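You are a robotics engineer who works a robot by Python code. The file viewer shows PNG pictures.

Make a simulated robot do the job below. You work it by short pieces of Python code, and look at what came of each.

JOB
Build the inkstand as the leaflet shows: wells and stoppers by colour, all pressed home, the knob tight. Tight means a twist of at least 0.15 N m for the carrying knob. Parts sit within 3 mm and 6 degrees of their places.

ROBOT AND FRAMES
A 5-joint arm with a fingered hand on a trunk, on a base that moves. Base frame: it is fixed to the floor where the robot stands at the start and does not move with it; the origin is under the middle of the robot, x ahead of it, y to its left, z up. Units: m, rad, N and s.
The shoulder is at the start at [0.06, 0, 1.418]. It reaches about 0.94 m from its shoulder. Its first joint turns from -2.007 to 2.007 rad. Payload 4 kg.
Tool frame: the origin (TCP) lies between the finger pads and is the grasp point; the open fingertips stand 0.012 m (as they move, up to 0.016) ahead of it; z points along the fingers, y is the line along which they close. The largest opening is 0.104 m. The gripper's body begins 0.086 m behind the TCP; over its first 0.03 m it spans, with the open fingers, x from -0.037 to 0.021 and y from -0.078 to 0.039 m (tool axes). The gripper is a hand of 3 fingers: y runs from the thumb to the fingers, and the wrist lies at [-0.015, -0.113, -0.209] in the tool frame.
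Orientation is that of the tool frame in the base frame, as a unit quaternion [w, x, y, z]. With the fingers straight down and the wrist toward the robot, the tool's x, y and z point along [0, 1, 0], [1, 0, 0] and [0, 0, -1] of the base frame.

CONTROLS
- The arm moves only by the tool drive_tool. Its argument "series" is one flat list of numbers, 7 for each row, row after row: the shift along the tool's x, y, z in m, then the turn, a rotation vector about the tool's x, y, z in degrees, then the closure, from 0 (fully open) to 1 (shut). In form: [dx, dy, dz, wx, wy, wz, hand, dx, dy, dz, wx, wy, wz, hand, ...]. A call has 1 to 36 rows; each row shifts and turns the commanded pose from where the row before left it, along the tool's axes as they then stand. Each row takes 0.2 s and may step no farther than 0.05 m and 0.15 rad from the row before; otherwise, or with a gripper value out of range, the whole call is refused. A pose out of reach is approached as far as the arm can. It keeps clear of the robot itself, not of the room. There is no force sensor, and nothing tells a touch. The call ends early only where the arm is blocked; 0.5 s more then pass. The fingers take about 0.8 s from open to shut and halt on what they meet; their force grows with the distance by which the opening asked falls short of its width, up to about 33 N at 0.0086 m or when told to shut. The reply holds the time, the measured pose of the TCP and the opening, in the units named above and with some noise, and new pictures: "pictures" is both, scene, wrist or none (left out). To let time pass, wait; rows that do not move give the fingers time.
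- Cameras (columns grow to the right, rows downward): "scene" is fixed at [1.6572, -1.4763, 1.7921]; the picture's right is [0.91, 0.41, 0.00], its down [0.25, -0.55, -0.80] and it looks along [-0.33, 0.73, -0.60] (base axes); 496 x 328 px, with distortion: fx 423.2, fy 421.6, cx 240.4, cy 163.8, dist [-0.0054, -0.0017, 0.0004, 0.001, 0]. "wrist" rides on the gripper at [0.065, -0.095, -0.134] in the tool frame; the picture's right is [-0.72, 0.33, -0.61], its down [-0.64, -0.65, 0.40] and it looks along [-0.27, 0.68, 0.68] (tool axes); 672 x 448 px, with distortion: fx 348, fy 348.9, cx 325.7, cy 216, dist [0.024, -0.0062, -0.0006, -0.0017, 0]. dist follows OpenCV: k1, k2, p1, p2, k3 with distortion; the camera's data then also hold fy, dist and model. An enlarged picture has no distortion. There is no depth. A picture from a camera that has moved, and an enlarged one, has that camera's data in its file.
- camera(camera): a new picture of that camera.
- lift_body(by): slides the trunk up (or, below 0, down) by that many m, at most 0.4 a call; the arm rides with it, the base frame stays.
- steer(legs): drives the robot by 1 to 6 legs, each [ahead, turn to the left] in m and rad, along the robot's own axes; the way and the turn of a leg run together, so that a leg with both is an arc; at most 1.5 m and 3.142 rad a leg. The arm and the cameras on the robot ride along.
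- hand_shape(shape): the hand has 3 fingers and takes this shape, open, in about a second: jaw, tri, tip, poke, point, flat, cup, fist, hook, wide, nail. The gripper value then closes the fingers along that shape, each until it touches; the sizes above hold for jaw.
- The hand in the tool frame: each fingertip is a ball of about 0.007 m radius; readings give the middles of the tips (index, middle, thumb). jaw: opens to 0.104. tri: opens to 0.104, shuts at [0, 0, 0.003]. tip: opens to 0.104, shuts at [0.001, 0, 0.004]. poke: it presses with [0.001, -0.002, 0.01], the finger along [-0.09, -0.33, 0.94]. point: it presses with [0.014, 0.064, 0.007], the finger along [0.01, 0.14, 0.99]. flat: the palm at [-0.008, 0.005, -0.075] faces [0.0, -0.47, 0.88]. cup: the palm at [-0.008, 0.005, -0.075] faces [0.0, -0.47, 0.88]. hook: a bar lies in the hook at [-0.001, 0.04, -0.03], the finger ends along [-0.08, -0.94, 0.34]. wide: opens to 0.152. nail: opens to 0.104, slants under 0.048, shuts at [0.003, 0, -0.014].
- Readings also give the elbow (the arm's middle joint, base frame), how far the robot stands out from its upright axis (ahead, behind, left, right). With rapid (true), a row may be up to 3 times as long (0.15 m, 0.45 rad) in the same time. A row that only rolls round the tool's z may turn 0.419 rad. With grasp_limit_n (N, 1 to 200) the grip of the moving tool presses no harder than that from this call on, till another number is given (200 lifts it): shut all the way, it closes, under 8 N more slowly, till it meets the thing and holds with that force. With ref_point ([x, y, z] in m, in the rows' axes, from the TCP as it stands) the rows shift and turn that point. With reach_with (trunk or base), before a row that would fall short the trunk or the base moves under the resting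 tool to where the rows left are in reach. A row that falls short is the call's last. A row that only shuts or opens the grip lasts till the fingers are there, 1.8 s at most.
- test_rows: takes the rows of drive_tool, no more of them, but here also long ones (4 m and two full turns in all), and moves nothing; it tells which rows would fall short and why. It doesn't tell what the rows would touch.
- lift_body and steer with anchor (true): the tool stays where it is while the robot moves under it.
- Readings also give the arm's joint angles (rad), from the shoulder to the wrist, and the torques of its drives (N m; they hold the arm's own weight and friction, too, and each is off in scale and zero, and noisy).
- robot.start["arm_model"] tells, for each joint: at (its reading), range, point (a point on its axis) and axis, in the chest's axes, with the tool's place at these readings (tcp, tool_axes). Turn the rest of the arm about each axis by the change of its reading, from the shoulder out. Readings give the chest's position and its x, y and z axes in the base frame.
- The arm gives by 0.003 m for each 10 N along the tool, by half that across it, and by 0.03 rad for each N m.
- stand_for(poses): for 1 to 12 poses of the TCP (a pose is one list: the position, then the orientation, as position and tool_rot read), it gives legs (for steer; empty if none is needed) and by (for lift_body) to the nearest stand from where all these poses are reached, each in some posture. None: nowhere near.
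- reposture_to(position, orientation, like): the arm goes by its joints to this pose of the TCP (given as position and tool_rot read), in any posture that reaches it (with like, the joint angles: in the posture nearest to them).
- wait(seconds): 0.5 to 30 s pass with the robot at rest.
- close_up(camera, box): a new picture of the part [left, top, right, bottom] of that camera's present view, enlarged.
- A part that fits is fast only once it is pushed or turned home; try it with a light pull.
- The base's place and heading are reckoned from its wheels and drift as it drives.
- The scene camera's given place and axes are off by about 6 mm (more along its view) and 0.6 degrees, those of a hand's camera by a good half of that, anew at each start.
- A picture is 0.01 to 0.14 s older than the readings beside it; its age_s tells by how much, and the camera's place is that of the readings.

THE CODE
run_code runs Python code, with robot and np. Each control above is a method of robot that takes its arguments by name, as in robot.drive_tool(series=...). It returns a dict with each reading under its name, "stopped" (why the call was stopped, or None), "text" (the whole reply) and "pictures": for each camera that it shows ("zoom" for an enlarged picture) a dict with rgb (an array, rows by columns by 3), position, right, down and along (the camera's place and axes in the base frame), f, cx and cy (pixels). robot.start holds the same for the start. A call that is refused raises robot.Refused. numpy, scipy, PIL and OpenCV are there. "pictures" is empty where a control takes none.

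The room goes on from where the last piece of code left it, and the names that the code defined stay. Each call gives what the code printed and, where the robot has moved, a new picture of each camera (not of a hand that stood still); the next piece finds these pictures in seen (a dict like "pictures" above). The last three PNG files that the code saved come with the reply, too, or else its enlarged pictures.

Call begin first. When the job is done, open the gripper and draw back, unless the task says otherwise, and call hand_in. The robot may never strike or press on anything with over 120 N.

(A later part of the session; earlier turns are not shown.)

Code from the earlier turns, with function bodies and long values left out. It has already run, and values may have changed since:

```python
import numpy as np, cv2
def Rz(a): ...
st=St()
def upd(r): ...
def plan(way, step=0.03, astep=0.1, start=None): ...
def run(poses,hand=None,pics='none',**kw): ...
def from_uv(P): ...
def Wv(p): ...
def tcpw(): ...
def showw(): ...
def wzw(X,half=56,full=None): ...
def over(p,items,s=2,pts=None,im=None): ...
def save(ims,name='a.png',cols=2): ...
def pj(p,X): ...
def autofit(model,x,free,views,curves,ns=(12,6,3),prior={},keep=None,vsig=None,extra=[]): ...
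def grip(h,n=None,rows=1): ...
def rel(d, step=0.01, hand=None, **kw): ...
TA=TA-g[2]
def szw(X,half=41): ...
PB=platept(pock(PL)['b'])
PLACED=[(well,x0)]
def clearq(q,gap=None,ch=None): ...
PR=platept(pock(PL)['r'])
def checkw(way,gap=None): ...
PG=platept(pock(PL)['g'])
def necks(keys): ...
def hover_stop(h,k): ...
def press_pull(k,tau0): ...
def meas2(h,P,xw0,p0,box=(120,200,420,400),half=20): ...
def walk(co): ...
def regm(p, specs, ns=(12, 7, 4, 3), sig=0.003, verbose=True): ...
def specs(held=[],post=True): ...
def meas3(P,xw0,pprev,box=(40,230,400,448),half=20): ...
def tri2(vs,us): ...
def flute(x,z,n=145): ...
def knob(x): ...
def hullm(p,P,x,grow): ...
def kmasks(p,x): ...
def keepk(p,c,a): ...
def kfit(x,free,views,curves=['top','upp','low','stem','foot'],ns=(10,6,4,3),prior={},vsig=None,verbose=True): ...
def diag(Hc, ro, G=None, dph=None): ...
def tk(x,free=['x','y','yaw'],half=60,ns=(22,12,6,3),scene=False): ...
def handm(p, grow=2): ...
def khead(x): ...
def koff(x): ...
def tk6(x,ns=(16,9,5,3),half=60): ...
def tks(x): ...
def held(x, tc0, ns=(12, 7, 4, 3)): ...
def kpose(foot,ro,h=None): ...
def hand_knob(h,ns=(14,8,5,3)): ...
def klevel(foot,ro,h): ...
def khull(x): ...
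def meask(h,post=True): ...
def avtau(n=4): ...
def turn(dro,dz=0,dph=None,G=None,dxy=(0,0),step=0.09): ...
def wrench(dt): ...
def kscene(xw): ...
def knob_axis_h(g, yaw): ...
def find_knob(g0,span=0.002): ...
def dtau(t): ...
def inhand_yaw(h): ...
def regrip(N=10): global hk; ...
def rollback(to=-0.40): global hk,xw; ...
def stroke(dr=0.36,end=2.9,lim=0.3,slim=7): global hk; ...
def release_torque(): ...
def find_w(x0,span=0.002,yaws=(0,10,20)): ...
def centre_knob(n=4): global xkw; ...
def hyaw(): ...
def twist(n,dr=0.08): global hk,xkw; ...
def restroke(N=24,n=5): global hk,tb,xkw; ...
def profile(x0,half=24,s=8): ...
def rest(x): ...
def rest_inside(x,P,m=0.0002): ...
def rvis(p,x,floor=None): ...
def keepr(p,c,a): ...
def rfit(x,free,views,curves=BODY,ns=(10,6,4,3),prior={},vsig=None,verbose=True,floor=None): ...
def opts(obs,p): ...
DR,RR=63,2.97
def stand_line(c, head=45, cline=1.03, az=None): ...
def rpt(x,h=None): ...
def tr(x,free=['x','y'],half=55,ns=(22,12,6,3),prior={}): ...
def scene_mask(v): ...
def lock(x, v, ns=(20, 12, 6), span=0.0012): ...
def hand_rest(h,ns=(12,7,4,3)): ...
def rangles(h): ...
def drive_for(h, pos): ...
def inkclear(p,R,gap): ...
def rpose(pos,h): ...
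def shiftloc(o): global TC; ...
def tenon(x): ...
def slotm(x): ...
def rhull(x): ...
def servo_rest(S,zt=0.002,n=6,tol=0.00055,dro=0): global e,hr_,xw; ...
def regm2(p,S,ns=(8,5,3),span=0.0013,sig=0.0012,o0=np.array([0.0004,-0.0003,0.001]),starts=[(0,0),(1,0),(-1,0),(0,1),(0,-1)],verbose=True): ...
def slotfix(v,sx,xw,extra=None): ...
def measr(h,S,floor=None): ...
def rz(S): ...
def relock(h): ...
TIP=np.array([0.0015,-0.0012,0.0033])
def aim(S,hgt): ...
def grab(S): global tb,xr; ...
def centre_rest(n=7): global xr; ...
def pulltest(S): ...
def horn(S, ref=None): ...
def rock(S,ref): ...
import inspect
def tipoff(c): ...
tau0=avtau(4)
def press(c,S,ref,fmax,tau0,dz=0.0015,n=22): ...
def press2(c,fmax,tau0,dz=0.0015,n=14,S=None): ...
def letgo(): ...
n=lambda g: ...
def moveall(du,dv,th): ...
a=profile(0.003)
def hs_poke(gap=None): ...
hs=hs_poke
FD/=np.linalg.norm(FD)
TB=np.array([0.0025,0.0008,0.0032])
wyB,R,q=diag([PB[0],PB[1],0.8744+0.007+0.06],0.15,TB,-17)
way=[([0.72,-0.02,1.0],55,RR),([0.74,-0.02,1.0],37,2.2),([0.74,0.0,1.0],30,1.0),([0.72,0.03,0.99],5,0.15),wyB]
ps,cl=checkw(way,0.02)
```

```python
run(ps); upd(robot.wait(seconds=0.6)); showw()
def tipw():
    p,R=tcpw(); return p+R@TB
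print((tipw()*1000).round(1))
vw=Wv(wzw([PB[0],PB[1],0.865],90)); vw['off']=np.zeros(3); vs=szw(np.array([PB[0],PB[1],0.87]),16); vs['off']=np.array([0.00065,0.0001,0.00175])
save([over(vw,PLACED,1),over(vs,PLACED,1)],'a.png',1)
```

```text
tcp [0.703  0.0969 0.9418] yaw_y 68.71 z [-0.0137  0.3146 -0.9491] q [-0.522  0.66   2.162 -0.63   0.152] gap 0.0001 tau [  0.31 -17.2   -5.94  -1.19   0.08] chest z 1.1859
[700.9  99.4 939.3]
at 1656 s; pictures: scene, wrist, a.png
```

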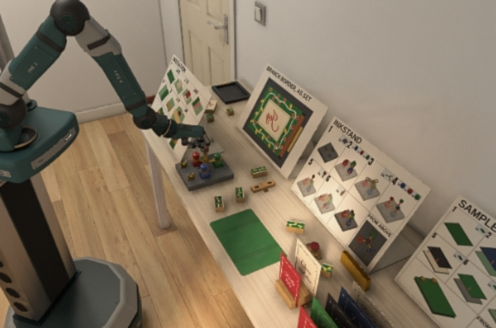

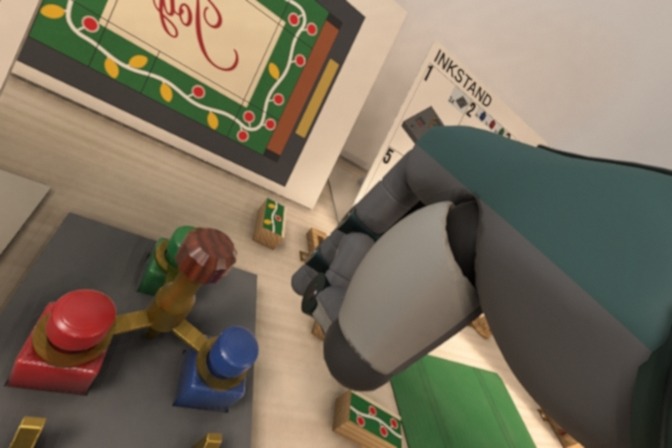

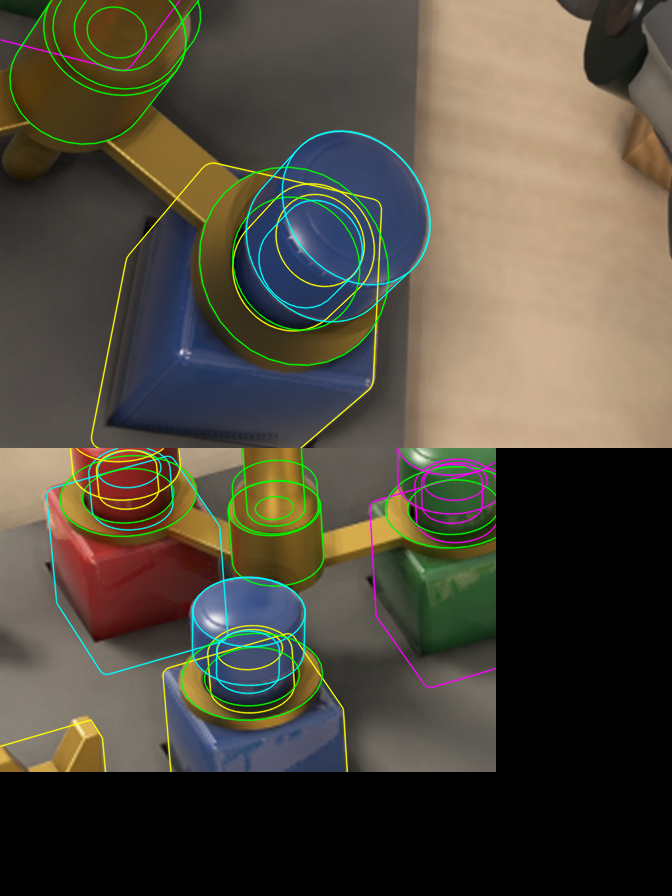

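```python
def snap(C,half=13,n=3):
    ims=[szw(np.array([C[0],C[1],0.858]),half) for _ in range(n)]; v=dict(ims[0]); v['off']=np.array([0.00065,0.0001,0.00175]); v['avg']=np.mean([a['rgb'].astype('f4') for a in ims],0); return v
def shift(v,ref,X,hw=(40,20),s=12):
    u,w=pj(ref,[X])[0].astype(int); sc=ref['f']/np.linalg.norm(np.array(X)-ref['position'])/1000
    g=lambda a:cv2.GaussianBlur(a['avg'],(0,0),1); a,b=hw
    m=cv2.matchTemplate(g(v)[w-b-s:w+b+s,u-a-s:u+a+s],g(ref)[w-b:w+b,u-a:u+a],cv2.TM_CCOEFF_NORMED); j,i=np.unravel_index(m.argmax(),m.shape)
    sp=lambda a,b,c:0.5*(a-c)/(a-2*b+c); j=int(np.clip(j,1,m.shape[0]-2)); i=int(np.clip(i,1,m.shape[1]-2))
    return np.round([(i-s+sp(*m[j,i-1:i+2]))/sc,(j-s+sp(*m[j-1:j+2,i]))/sc,m.max()],2)
def hover(c,h):
    for k in range(4):
        e=np.array([c[0],c[1],0.8814+h])-tipw()
        if k and np.hypot(e[0],e[1])<0.001 and abs(e[2])<0.002: break
        rel(e*(1 if np.linalg.norm(e)>0.004 else 0.7),0.008); upd(robot.wait(seconds=0.5))
    print('tip-top',((tipw()-[c[0],c[1],0.8814])*1000).round(1),inkclear(*tcpw(),0))
def press3(c,fmax,dz=0.0015,n=24):
    global tau0
    tau0=avtau(4); w=np.zeros(3)
    for i in range(n):
        lat=np.clip(w[:2]*0.0001,-0.0008,0.0008)
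        rel([lat[0],lat[1],-dz]); w=wrench(avtau(3)-tau0); rr=np.linalg.norm((st.p-st.cp-0.06*st.cR[:,0])[:2]); F=(st.tau[1]-tau0[1])/rr
        e=tipw()-[c[0],c[1],0.8814]; print(i,'tip',(e*1000).round(1),'F1 %.1f'%F,'w',w[:3].round(1),(st.tips[0]*1000).round(1))
        if w[2]>fmax or F>fmax+5 or st.r['stopped'] or np.hypot(w[0],w[1])>11 or np.linalg.norm(e)>0.008: break
sB0=snap(PB)
hover(PB,0.005)
save([wzw([PB[0],PB[1],0.875],60)['rgb'],szw(np.array([PB[0],PB[1],0.875]),16)['rgb']],'a.png',1)
```

```text
tip-top [-0.1  0.2  5.6] {'stop': 5.5, 'ring': 27.5, 'knob': 21.6, 'well': 31.5, 'plate': 54.5}
at 1661 s; pictures: scene, wrist, a.png
```

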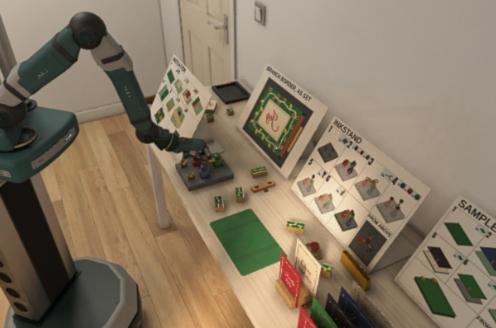

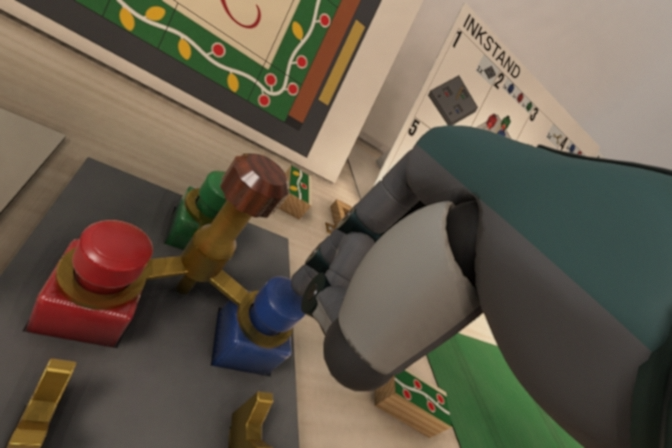

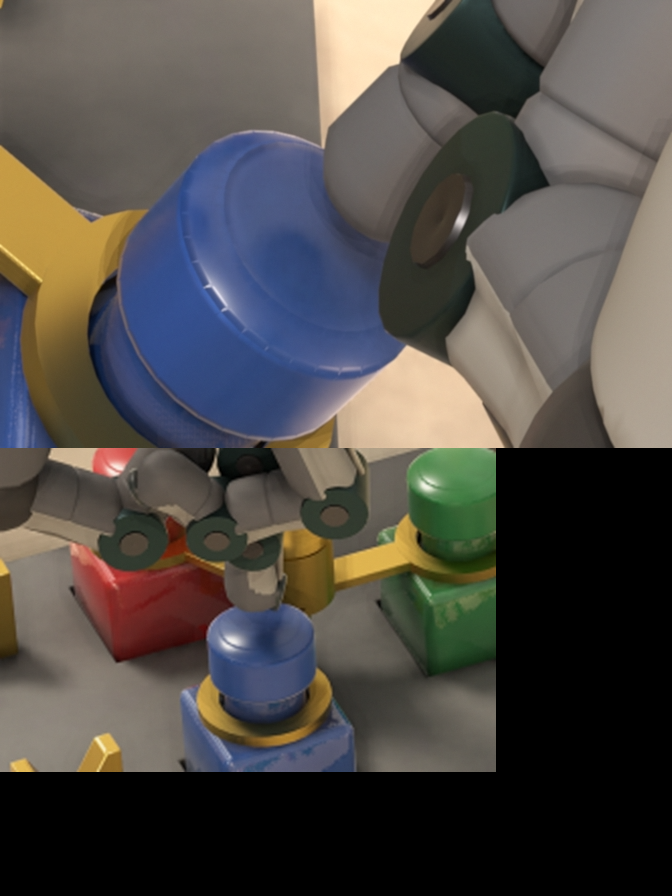

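```python
press3(PB,36)
save([wzw([PB[0],PB[1],0.875],60)['rgb'],szw(np.array([PB[0],PB[1],0.875]),16)['rgb']],'a.png',1)
```

```text
0 tip [-0.8  0.2  3.3] F1 -0.2 w [ 0.4 -0.8  0.6] [2.5 0.8 3.2]
1 tip [-0.7 -0.2  2.2] F1 -0.4 w [ 0.3  0.7 -0.6] [2.5 0.8 3.2]
2 tip [-0.4  0.3 -0.8] F1 -1.1 w [ 0.5 -0.2 -0.2] [2.5 0.8 3.2]
3 tip [-0.5 -1.4 -1.5] F1 0.1 w [ 0.8  0.1 -0.1] [2.5 0.8 3.2]
4 tip [-0.5 -1.4 -2. ] F1 1.1 w [1.  1.8 0.2] [1.4 1.1 3.2]
5 tip [-0.4 -1.4 -2.1] F1 4.3 w [0.7 1.5 4.4] [ 1.3 -0.3  3.2]
6 tip [-0.3 -1.2 -2. ] F1 6.7 w [0.9 2.1 5.8] [1.8 1.2 3.3]
7 tip [ 1.1  3.8 -3.2] F1 14.9 w [ 2.1  5.1 11.4] [ 3.2 -3.2  1.8]
8 tip [ 1.3  2.4 -2.1] F1 18.2 w [ 3.4  7.  14.2] [ 4.7 -8.2  0.3]
9 tip [ 1.2  2.6 -3.2] F1 19.0 w [ 3.4  5.2 15.8] [ 3.1 -7.   0.8]
10 tip [ 2.   5.8 -2.7] F1 21.6 w [ 1.5  7.8 18.2] [ 3.9 -8.6 -0.3]
11 tip [ 1.8  5.5 -2.8] F1 22.5 w [ 5.1  6.4 20.9] [ 4.4 -8.3 -0.8]
12 tip [ 3.2  5.5 -3.4] F1 27.8 w [ 2.2  9.6 22.9] [ 4.7 -9.3 -0.9]
13 tip [ 3.2  6.5 -3. ] F1 29.0 w [ 5.5  4.7 27. ] [ 3.9 -9.2 -1.9]
14 tip [ 4.5  6.3 -3.1] F1 34.6 w [ 3.9  7.9 30.9] [  4.  -11.3  -2. ]
at 1683 s; pictures: scene, wrist, a.png
```

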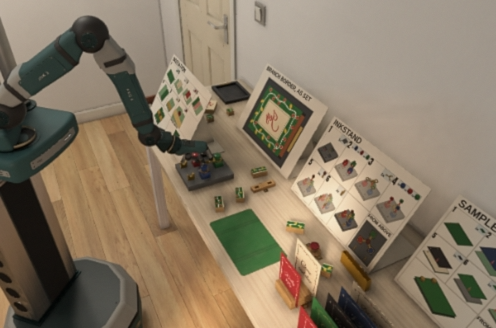

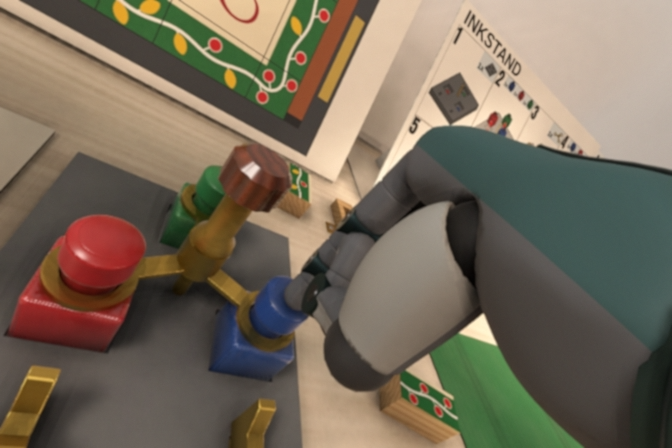

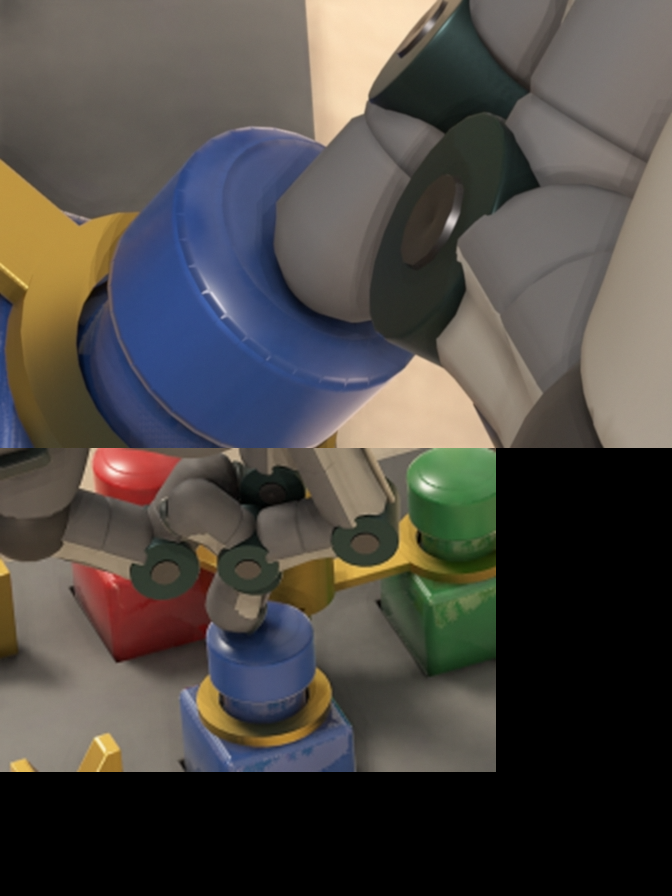

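```python
def unload(c):
    for i in range(9):
        w=wrench(avtau(2)-tau0); e=tipw()-[c[0],c[1],0.8814]
        print((e*1000).round(1),w[:3].round(1))
        if e[2]>0.005: break
        rel([0,0,0.004],0.004)
    rel([0,-0.005,0.04],0.01); upd(robot.wait(seconds=0.5))
unload(PB); sB1=snap(PB)
def cmp(C,a,b):
    print('top',shift(a,b,[C[0],C[1],0.873],(62,22)),'well',shift(a,b,[C[0]+0.012,C[1],0.836],(75,18)))
cmp(PB,sB1,sB0)
save([sB0['avg'].astype('u1'),sB1['avg'].astype('u1'),np.clip((sB1['avg']-sB0['avg'])*4+128,0,255).astype('u1')],'a.png',2)
```

```text
[ 4.5  6.2 -3. ] [ 4.4 10.1 29.3]
[ 3.6  6.8 -4.2] [ 5.1  3.9 21.8]
[ 3.   4.9 -3.2] [ 4.6  2.8 16.2]
[ 3.   5.  -3.2] [ 2.1 -0.7  6.9]
[ 2.4  6.1 -2.3] [ 0.2 -0.2  0.4]
[2.9 5.1 2.7] [ 0.5 -0.1  0.4]
[1.5 6.6 5.8] [ 0.3 -0.2 -0. ]
top [-0.11 -0.02  1.  ] well [-0.11 -0.01  0.99]
at 1690 s; pictures: scene, wrist, a.png
```

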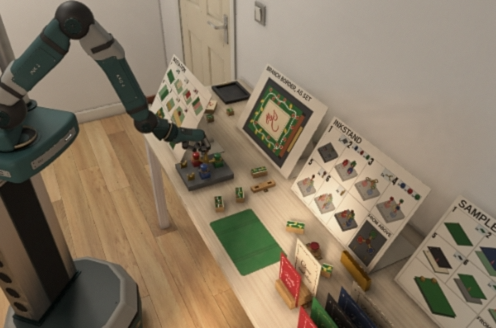

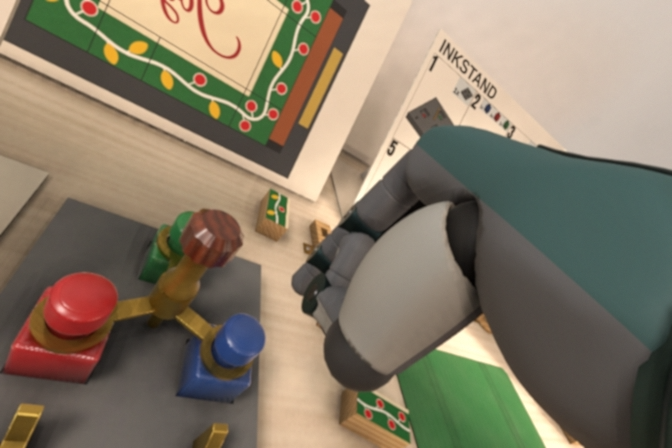

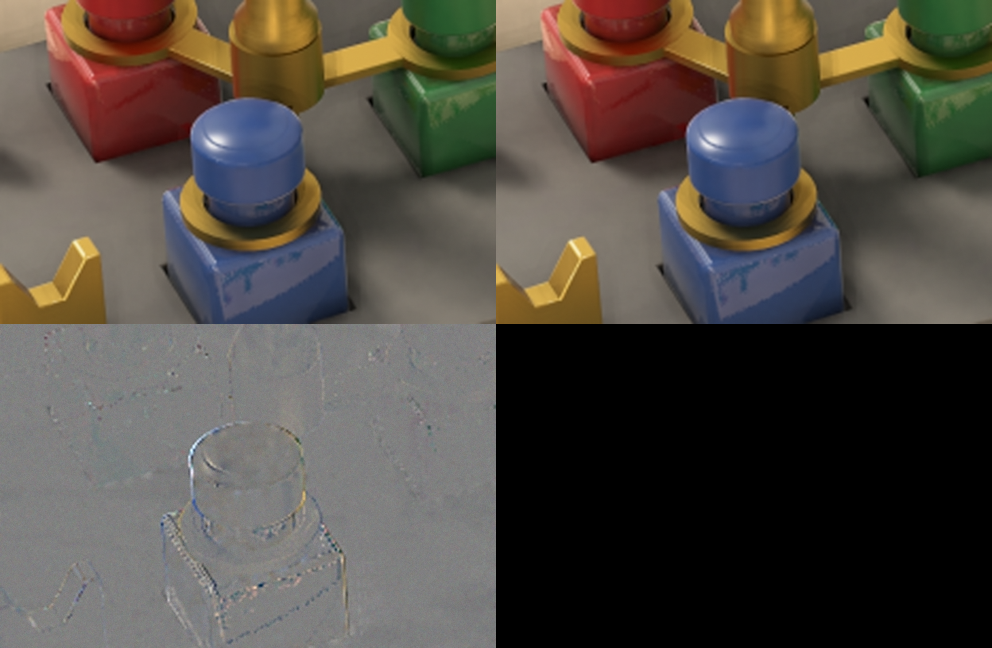

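```python
def tipto(X,step=0.008,tol=0.001):
    for k in range(3):
        e=np.array(X)-tipw()
        if k and np.linalg.norm(e)<tol*1.6: break
        rel(e*(1 if np.linalg.norm(e)>0.004 else 0.7),step); upd(robot.wait(seconds=0.5))
def prof(C,a,b):
    print('   top',shift(a,b,[C[0]+0.002,C[1]+0.009,0.870],(26,26),16),'well up',shift(a,b,[C[0]+0.0168,C[1]+0.014,0.846],(22,18),16),'well low',shift(a,b,[C[0]+0.0168,C[1]+0.015,0.833],(16,14),10))
tipto([PB[0],PB[1]-0.027,0.895]); tipto([PB[0],PB[1]-0.026,0.870],0.005); print(inkclear(*tcpw(),0))
tau0=avtau(4); s0=snap(PB,15); out=[s0['avg'].astype('u1')]
for i in range(9):
    rel([0,0.0012,0]); w=wrench(avtau(3)-tau0); print(((tipw()-[PB[0],PB[1],0.870])*1000).round(1),w[:3].round(1),(st.tips[0]*1000).round(1)); s1=snap(PB,15,2); prof(PB,s1,s0)
    if w[1]<-2.5: break
save([s0['avg'].astype('u1'),s1['avg'].astype('u1'),np.clip((s1['avg']-s0['avg'])*3+128,0,255).astype('u1')],'a.png',2)
```

```text
{'stop': 5.0, 'ring': 13.1, 'knob': 38.6, 'well': 16.0, 'plate': 37.2}
[  0.9 -26.2  -0.8] [-0.1 -0.  -0.2] [2.9 0.1 2.8]
   top [0. 0. 1.] well up [-0.  0.  1.] well low [-0.   -0.01  1.  ]
[  0.6 -25.5  -0.4] [-0.3 -0.1 -0.1] [2.9 0.1 2.8]
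   top [0.02 0.   1.  ] well up [0. 0. 1.] well low [-0.   -0.01  1.  ]
[  2.  -23.1  -0.8] [-0.2  0.3 -0.5] [2.9 0.1 2.8]
   top [0.09 0.02 0.98] well up [0. 0. 1.] well low [-0.    0.01  1.  ]
[  0.9 -21.1  -1.2] [-0.1  0.4 -0.4] [2.9 0.1 2.8]
   top [0.22 0.12 0.95] well up [0.01 0.02 1.  ] well low [ 0.01 -0.01  1.  ]
[  0.6 -21.   -2. ] [-0.4 -0.5  0.5] [2.9 0.1 2.8]
   top [0.29 0.13 0.9 ] well up [0.01 0.02 1.  ] well low [ 0.01 -0.    1.  ]
[  0.2 -19.1  -1.1] [-0.1 -0.9 -0. ] [ 1.8 -1.2  3. ]
   top [0.31 0.16 0.87] well up [0.02 0.01 1.  ] well low [ 0.01 -0.04  1.  ]
[  0.8 -17.6  -0.5] [-0.5 -1.3  0.6] [3.1 0.7 2.8]
   top [0.34 0.15 0.87] well up [ 0.03 -0.05  1.  ] well low [ 0.01 -0.05  1.  ]
[  0.3 -18.2  -0.8] [-0.3 -2.   0. ] [ 1.8 -1.6  2.9]
   top [0.39 0.25 0.82] well up [ 0.05 -0.02  1.  ] well low [ 0.05 -0.1   1.  ]
[  1.3 -17.3   0.5] [ 0.4 -5.2  2.5] [ 1.3 -0.8  2.9]
   top [ 2.63 -0.52  0.8 ] well up [ 0.07 -0.06  0.99] well low [ 0.07 -0.22  1.  ]
at 1710 s; pictures: scene, wrist, a.png
```

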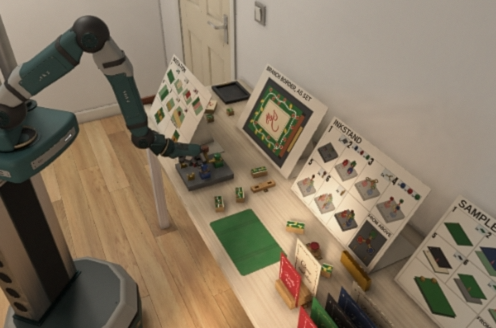

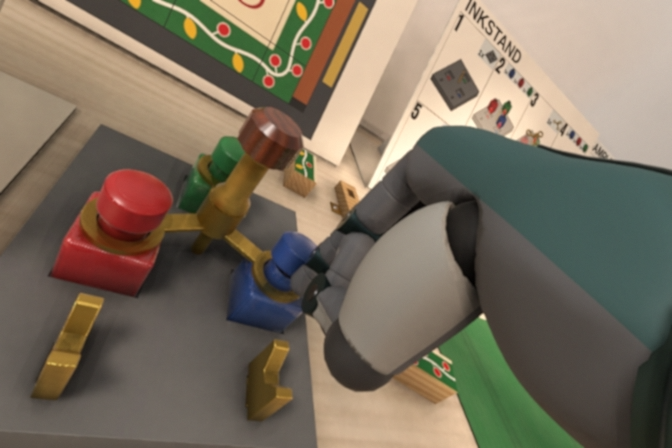

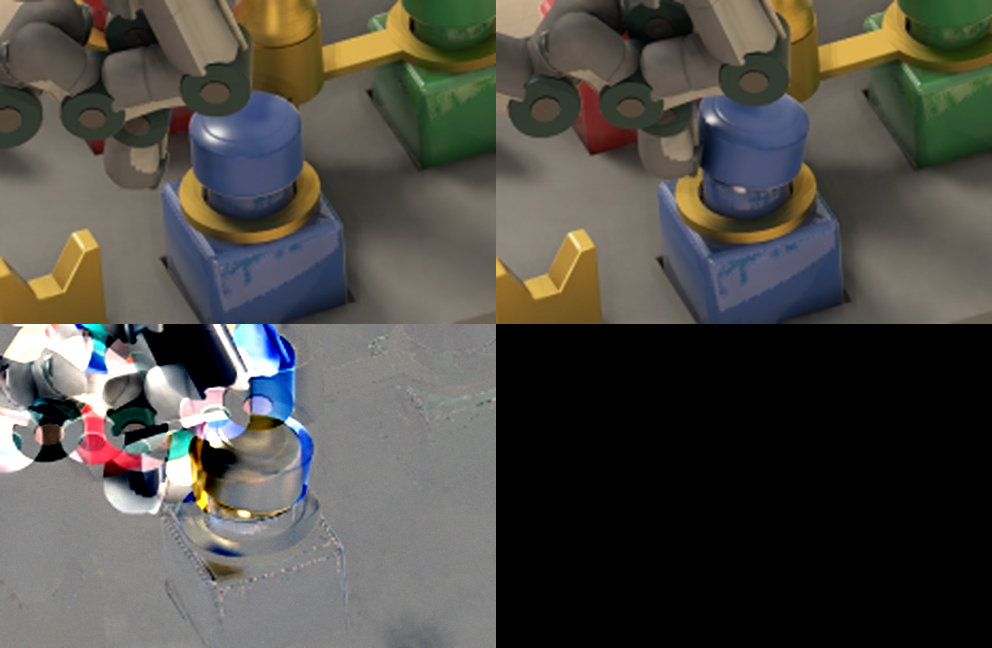

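```python
rel([0,-0.009,0],0.003); rel([0,0,0.04],0.01); upd(robot.wait(seconds=0.5))
tipto([PB[0],PB[1]-0.005,0.925]); sB2=snap(PB); cmp(PB,sB2,sB1)
save([sB1['avg'].astype('u1'),sB2['avg'].astype('u1'),np.clip((sB2['avg']-sB1['avg'])*4+128,0,255).astype('u1'),wzw([PB[0],PB[1],0.86],60)['rgb']],'a.png',2)
```

```text
top [ 2.07 -2.48  0.75] well [ 0.04 -0.    1.  ]
at 1716 s; pictures: scene, wrist, a.png
```

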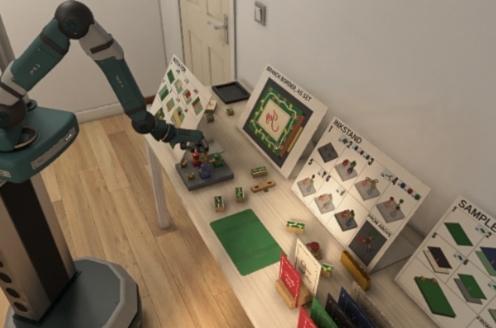

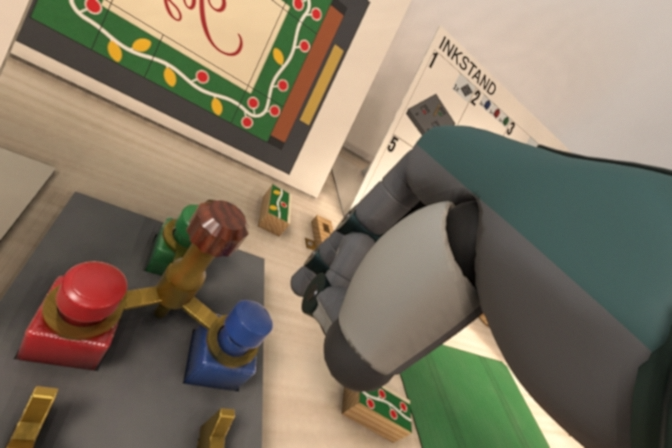

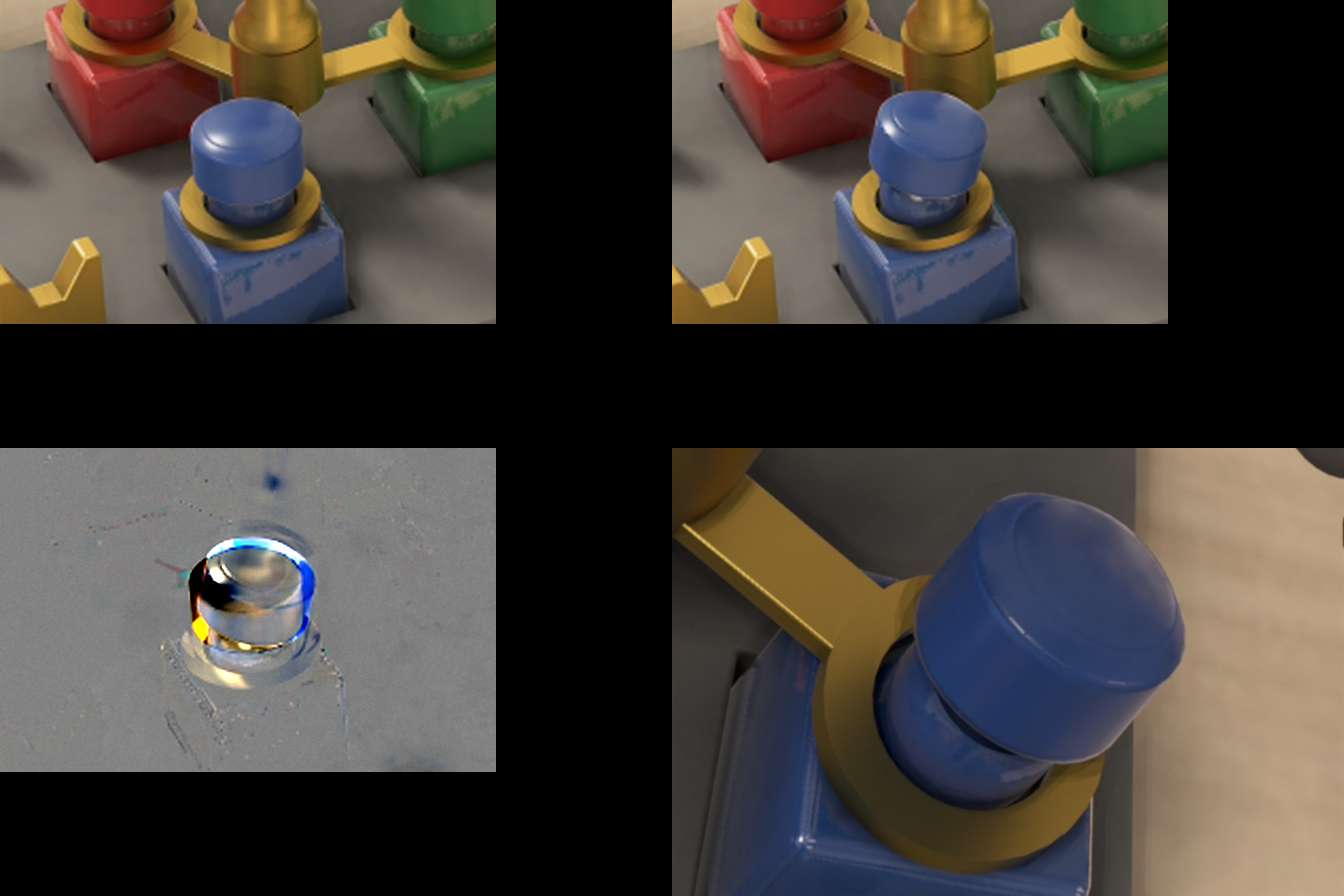

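```python
cB=PB+[0,-0.002,0]
hover(cB,0.007); press3(cB,9); unload(cB); sB3=snap(PB); cmp(PB,sB3,sB1)
save([sB1['avg'].astype('u1'),sB3['avg'].astype('u1'),np.clip((sB3['avg']-sB1['avg'])*4+128,0,255).astype('u1'),wzw([PB[0],PB[1],0.86],60)['rgb']],'a.png',2)
```

```text
tip-top [0.2 1.6 6.7] {'stop': 6.6, 'ring': 28.6, 'knob': 22.1, 'well': 32.6, 'plate': 55.6}
0 tip [-0.9  0.6  6.1] F1 -0.8 w [ 0.7 -0.2  0. ] [ 2.3 -0.3  2.9]
1 tip [1.2 0.9 3.9] F1 0.6 w [ 0.2 -1.4  1.5] [ 2.3 -0.3  2.9]
2 tip [0.8 1.1 3.4] F1 -0.4 w [ 0.  -0.6  0.3] [ 2.3 -0.3  2.9]
3 tip [0.  0.6 2.4] F1 -0.3 w [-0.2  0.   0. ] [ 2.3 -0.3  2.9]
4 tip [ 0.9  2.3 -0.7] F1 0.3 w [ 0.1 -0.5  0.5] [ 2.3 -0.3  2.9]
5 tip [-0.9  2.6 -1.2] F1 -0.8 w [ 0.1  0.6 -0.6] [ 2.3 -0.3  2.9]
6 tip [ 0.   1.2 -0.9] F1 1.7 w [1.6 0.  2.4] [ 2.3 -0.3  2.9]
7 tip [ 1.   2.2 -1.9] F1 5.7 w [0.  0.6 4.9] [1.9 0.6 2.9]
8 tip [ 1.   2.2 -1.6] F1 9.4 w [-0.6  2.8  7.9] [1.2 1.5 2.3]
9 tip [ 2.1  2.4 -2.3] F1 12.3 w [-1.5  5.  10.5] [1.8 1.4 2.6]
[ 2.2  2.5 -2.5] [-0.7  6.4  9.3]
[ 2.1  2.2 -2.7] [2.5 3.5 3.8]
[1.6 1.5 0.6] [-0.2 -0.5  0.8]
[0.  0.8 3. ] [ 0.5  0.9 -0.8]
[0.  1.7 7.8] [ 0.1 -0.4  0.9]
top [ 0.04 -0.01  1.  ] well [0.03 0.   1.  ]
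at 1741 s; pictures: scene, wrist, a.png
```

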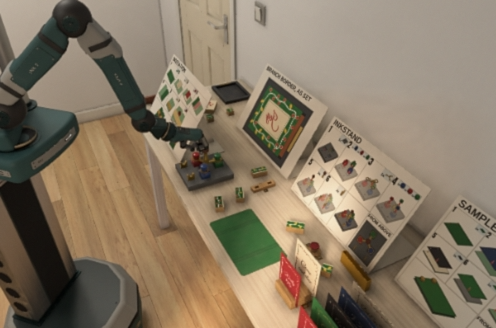

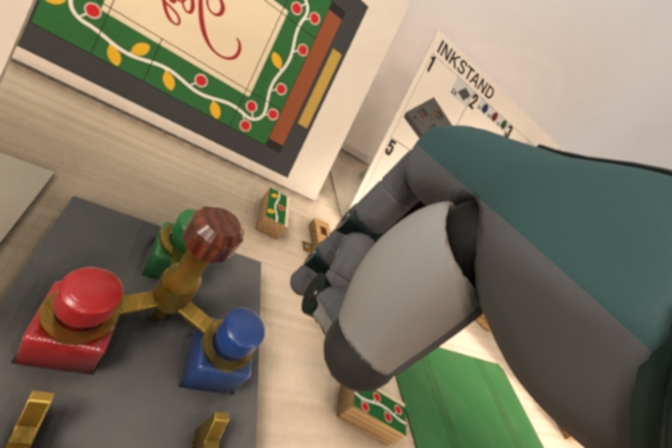

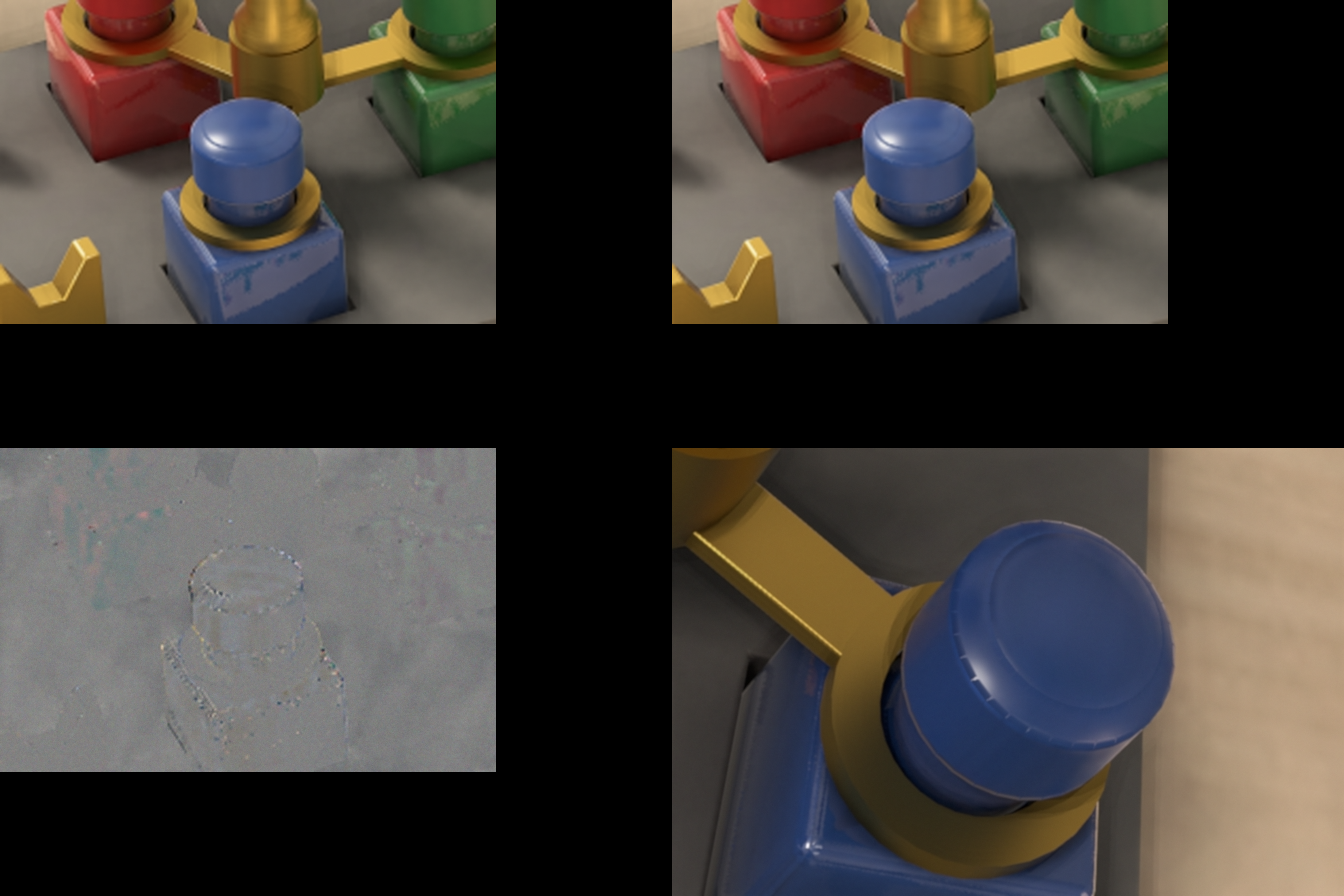

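```python
cB=PB+[0,0.002,0]
hover(cB,0.004); press3(cB,21); unload(cB); sB4=snap(PB); cmp(PB,sB4,sB1)
for ro in (0.1,0.0,-0.1,-0.2,0.2):
    for d in (-17,-12):
        wy,R,q=diag([PR[0],PR[1],0.8794],ro,TB,d); print(ro,d,(R@FD).round(2),inkclear(wy[0]+[0.002,0.005,0],R,0),np.round(clearq(q,0.02),3))
save([sB4['avg'].astype('u1'),np.clip((sB4['avg']-sB1['avg'])*4+128,0,255).astype('u1')],'a.png',2)
```

```text
tip-top [-0.7  0.7  5.3] {'stop': 5.2, 'ring': 27.2, 'knob': 20.0, 'well': 31.2, 'plate': 54.2}
0 tip [-0.5 -1.9  2.6] F1 -0.6 w [-0.1 -0.7  0.6] [3.3 0.1 3. ]
1 tip [ 0.6 -0.7  1.5] F1 -0.5 w [-0.2  0.3 -0.4] [3.3 0.1 3. ]
2 tip [ 0.2 -0.3 -0.2] F1 -0.4 w [-0.3 -0.2  0.1] [3.3 0.1 3. ]
3 tip [-0.8 -1.3 -0.8] F1 0.1 w [ 0.1  0.7 -0.8] [3.3 0.1 3. ]
4 tip [-0.9 -1.3 -1.4] F1 2.1 w [0.3 1.6 0.5] [2.7 0.  3.6]
5 tip [ 1.1 -0.9 -2.8] F1 4.4 w [-0.7  2.   4.2] [2.2 1.  3. ]
6 tip [ 1.4 -0.5 -2.8] F1 6.7 w [-3.6  1.8  7. ] [ 2.3 -0.5  3.8]
7 tip [-0.8 -0.8 -2.3] F1 10.6 w [-2.1  0.8 11. ] [ 2.3 -0.5  3.8]
8 tip [-0.3 -0.7 -1.8] F1 12.9 w [-1.1  0.8 13.7] [ 2.3 -0.5  3.8]
9 tip [-0.4 -0.9 -1.9] F1 15.5 w [-2.1  0.2 16.2] [ 2.1 -0.1  2.8]
10 tip [-0.4 -0.6 -1.7] F1 17.7 w [ 0.4 -0.7 19.2] [2.7 1.  3.3]
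11 tip [-0.3 -0.4 -1.7] F1 21.9 w [ 0.5 -1.2 24.2] [2.  0.4 3. ]
[-0.3 -0.4 -1.7] [ 0.7 -1.3 24.1]
[-0.3 -0.5 -1.5] [ 1.  -1.5 12.9]
[-0.2 -0.3 -1.3] [-1.8 -1.9  5.2]
[ 0.9 -0.8 -1.4] [-0.  -0.5  0.2]
[-1.   0.2  2.9] [-0.2  0.2  0.1]
[-0.4 -0.7  7.4] [-0.1  0.8 -0.3]
top [ 0.08 -0.    1.  ] well [0.09 0.   1.  ]
0.1 -17 [-0.04 -0.04 -1.  ] {'stop': -2.1, 'ring': 19.9, 'knob': -0.2, 'well': 23.9, 'plate': 46.9} [0.042 6.    0.069]
0.1 -12 [-0.04 -0.12 -0.99] {'stop': -2.1, 'ring': 19.9, 'knob': -2.4, 'well': 23.9, 'plate': 46.9} [0.042 6.    0.069]
0.0 -17 [ 0.05 -0.04 -1.  ] {'stop': -2.1, 'ring': 19.9, 'knob': 3.4, 'well': 23.9, 'plate': 46.9} [0.039 6.    0.069]
0.0 -12 [ 0.04 -0.13 -0.99] {'stop': -2.1, 'ring': 19.9, 'knob': 1.6, 'well': 23.9, 'plate': 46.9} [0.039 6.    0.069]
-0.1 -17 [ 0.13 -0.05 -0.99] {'stop': -2.1, 'ring': 19.9, 'knob': 7.4, 'well': 23.9, 'plate': 46.9} [0.036 7.    0.069]
-0.1 -12 [ 0.12 -0.13 -0.98] {'stop': -2.1, 'ring': 19.9, 'knob': 5.9, 'well': 23.9, 'plate': 46.9} [0.035 8.    0.069]
-0.2 -17 [ 0.21 -0.04 -0.98] {'stop': -2.1, 'ring': 19.9, 'knob': 11.7, 'well': 23.9, 'plate': 46.9} [0.032 7.    0.069]
-0.2 -12 [ 0.21 -0.13 -0.97] {'stop': -2.1, 'ring': 19.9, 'knob': 10.5, 'well': 23.9, 'plate': 46.9} [0.029 8.    0.069]
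0.2 -17 [-0.12 -0.02 -0.99] {'stop': -2.1, 'ring': 19.9, 'knob': -3.4, 'well': 23.9, 'plate': 46.9} [0.044 3.    0.069]
0.2 -12 [-0.13 -0.11 -0.99] {'stop': -2.1, 'ring': 19.9, 'knob': -5.7, 'well': 23.9, 'plate': 46.9} [0.044 3.    0.069]
at 1767 s; pictures: scene, wrist, a.png
```

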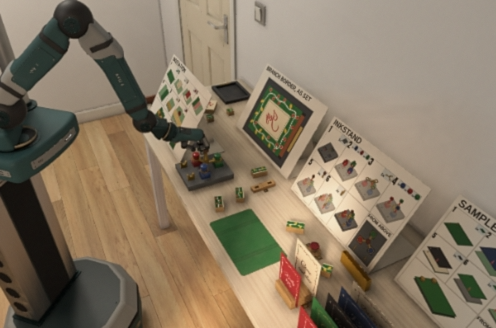

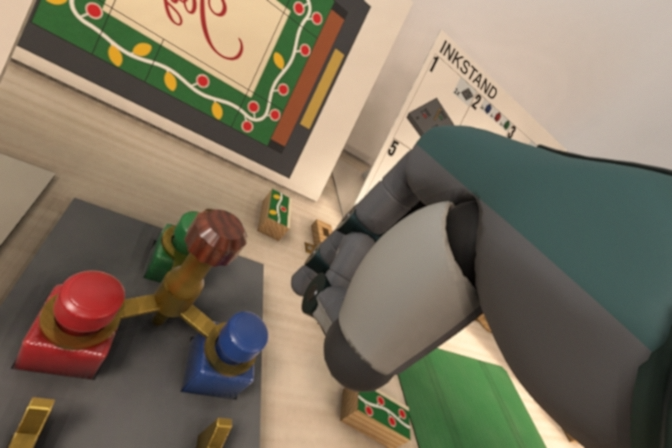

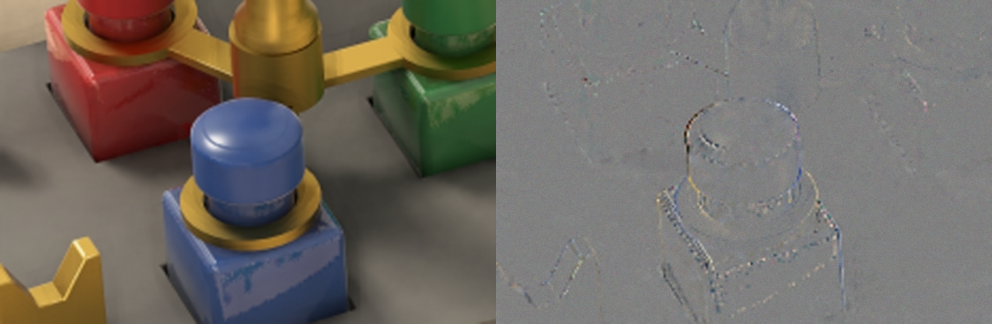

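```python
def minink(ps):
    o=from_uv([0,0,0])[0]; L=[inkclear(Rz(-TA)@(p-o),Rz(-TA)@R,0) for p,R in ps]; return {k:min(a[k] for a in L) for k in L[0]}
way=[diag([0.70,0.075,0.94],0.1,TB,-17)[0],diag([0.63,0.075,0.94],-0.12,TB,-18)[0],diag([PR[0],PR[1],0.925],-0.12,TB,-18)[0]]
ps,cl=checkw(way,0.02); m=minink(ps); print(m); assert cl[0]>0.025 and m['knob']>15
run(ps); upd(robot.wait(seconds=0.6)); sR0=snap(PR)
vw=Wv(wzw([PR[0],PR[1],0.865],90)); vw['off']=np.zeros(3); o1=over(vw,PLACED,1)
hover(PR,0.006); print(clearq(st.q,0.02))
save([o1,wzw([PR[0]+0.015,PR[1]+0.01,0.895],90)['rgb'],szw(np.array([PR[0],PR[1]+0.01,0.89]),20)['rgb'],sR0['avg'].astype('u1')],'a.png',2)
```

```text
clear [0.0443 0.1145]
{'stop': 43.5, 'ring': 65.5, 'knob': 24.1, 'well': 69.5, 'plate': 92.5}
tip-top [0.6 0.1 4.8] {'stop': 4.7, 'ring': 26.7, 'knob': 14.8, 'well': 30.7, 'plate': 53.7}
(np.float64(0.03680369502527299), 6, np.float64(0.07677648704453799))
at 1772 s; pictures: scene, wrist, a.png
```

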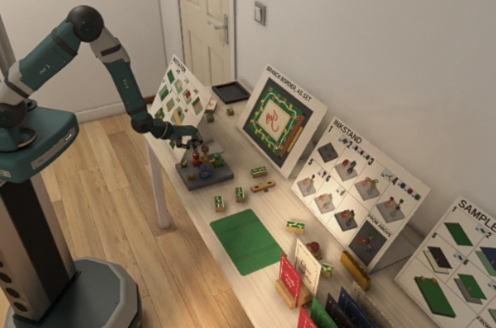

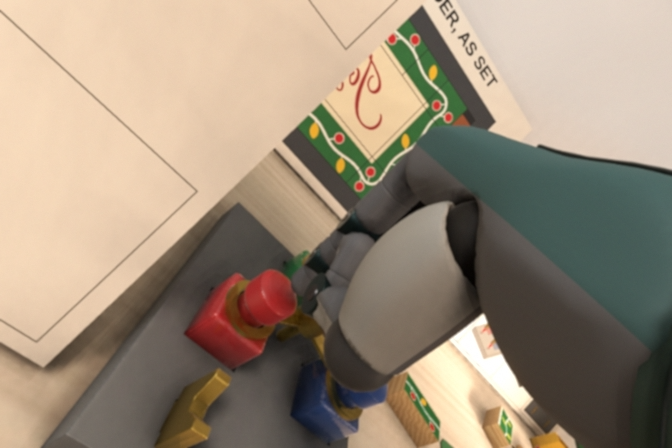

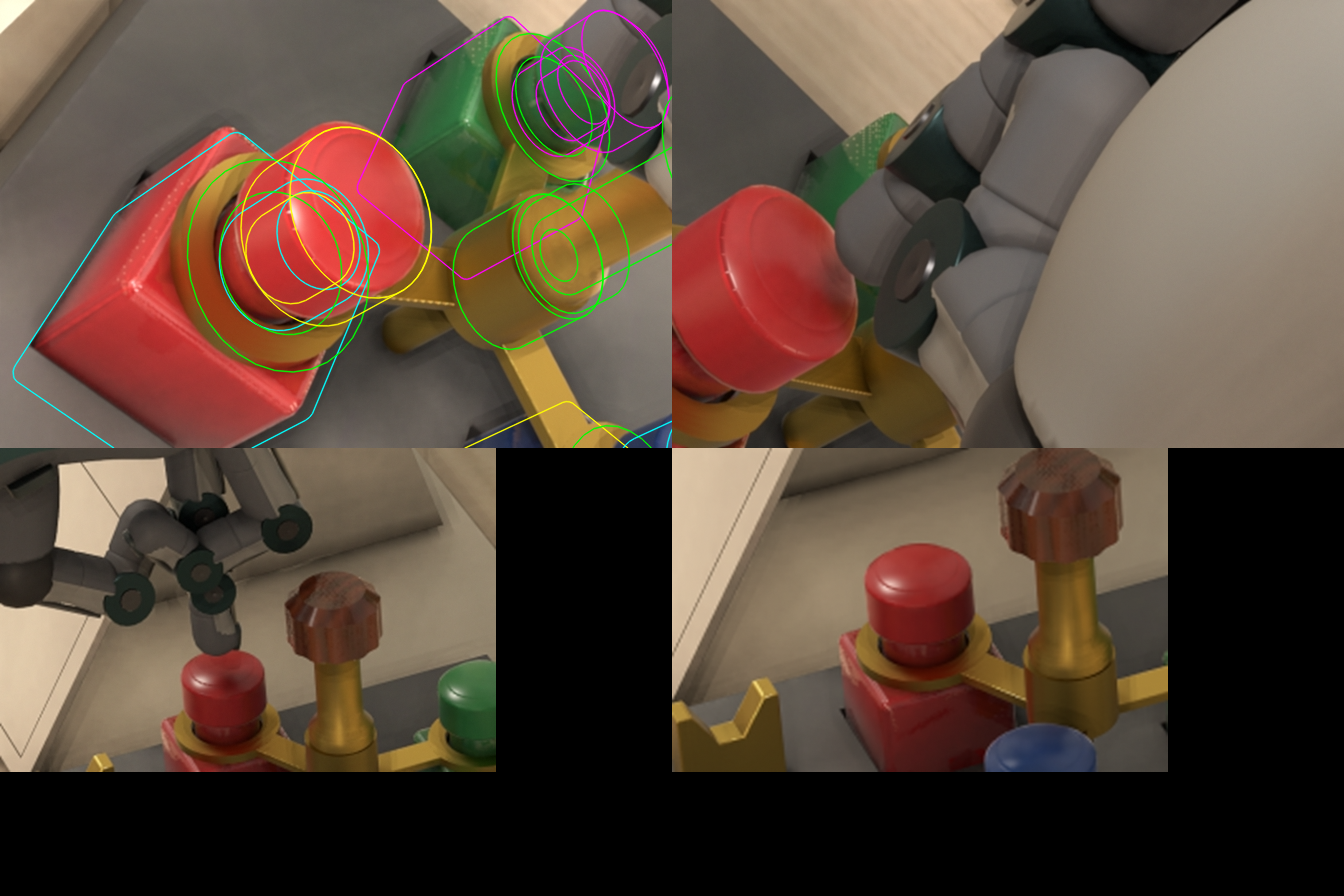

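```python
cR=PR+[0,0.0015,0]
hover(cR,0.004); press3(cR,21); a=szw(np.array([PR[0],PR[1]+0.01,0.89]),20)['rgb']; unload(cR); sR1=snap(PR); cmp(PR,sR1,sR0)
save([a,sR1['avg'].astype('u1'),np.clip((sR1['avg']-sR0['avg'])*4+128,0,255).astype('u1')],'a.png',2)
```

```text
tip-top [ 0.5 -0.2  3.8] {'stop': 3.7, 'ring': 25.7, 'knob': 13.9, 'well': 29.7, 'plate': 52.7}
0 tip [ 0.3 -0.4  4.3] F1 -0.6 w [ 0.5 -0.3 -0. ] [2.3 0.1 2.7]
1 tip [1.3 0.5 1.6] F1 -0.6 w [ 0.4  0.6 -0.6] [2.3 0.1 2.7]
2 tip [ 0.9  0.3 -0.5] F1 0.2 w [-0.3  0.1  0.1] [2.3 0.1 2.7]
3 tip [ 1.8 -0.3 -1.7] F1 0.4 w [ 0.6 -0.4  0.5] [2.3 0.1 2.7]
4 tip [ 0.2 -0.1 -1.8] F1 -0.2 w [ 0.5 -0.7  0.7] [2.3 0.1 2.7]
5 tip [ 0.3 -0.6 -2.2] F1 2.0 w [-0.5  1.6  1.5] [2.3 0.1 2.7]
6 tip [ 0.5 -0.8 -1.5] F1 6.9 w [ 1.4 -0.8  6. ] [1.4 0.8 3. ]
7 tip [ 0.7 -0.6 -1.6] F1 9.7 w [-1.2  2.4  8.7] [1.4 0.8 3. ]
8 tip [ 0.5 -0.4 -1.7] F1 13.6 w [ 1.6  1.3 13.5] [1.4 0.8 3. ]
9 tip [ 1.   1.7 -2.1] F1 17.4 w [ 2.6  0.6 16.6] [1.8 1.2 3.5]
10 tip [ 2.7  3.9 -1.1] F1 25.0 w [ 4.   7.8 20.3] [ 6.6 -4.   1.3]
11 tip [-1.8  3.1 -2.3] F1 26.0 w [-9.1 11.4 21.6] [ 2.6 -6.9  0.1]
[-1.8  3.1 -2.3] [-11.5  10.1  22.5]
[ 0.3  3.3 -2.2] [-7.   5.9 15.4]
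[ 0.5  3.7 -1.7] [-3.4  3.2  6.8]
[ 1.6  2.1 -1.3] [ 0.1 -0.9  0.9]
[1.2 1.1 3.3] [ 0.5  0.8 -0.4]
[1.7 1.4 6.4] [ 0.3 -1.6  1.8]
top [-0.07  0.06  1.  ] well [-0.04  0.05  1.  ]
at 1796 s; pictures: scene, wrist, a.png
```

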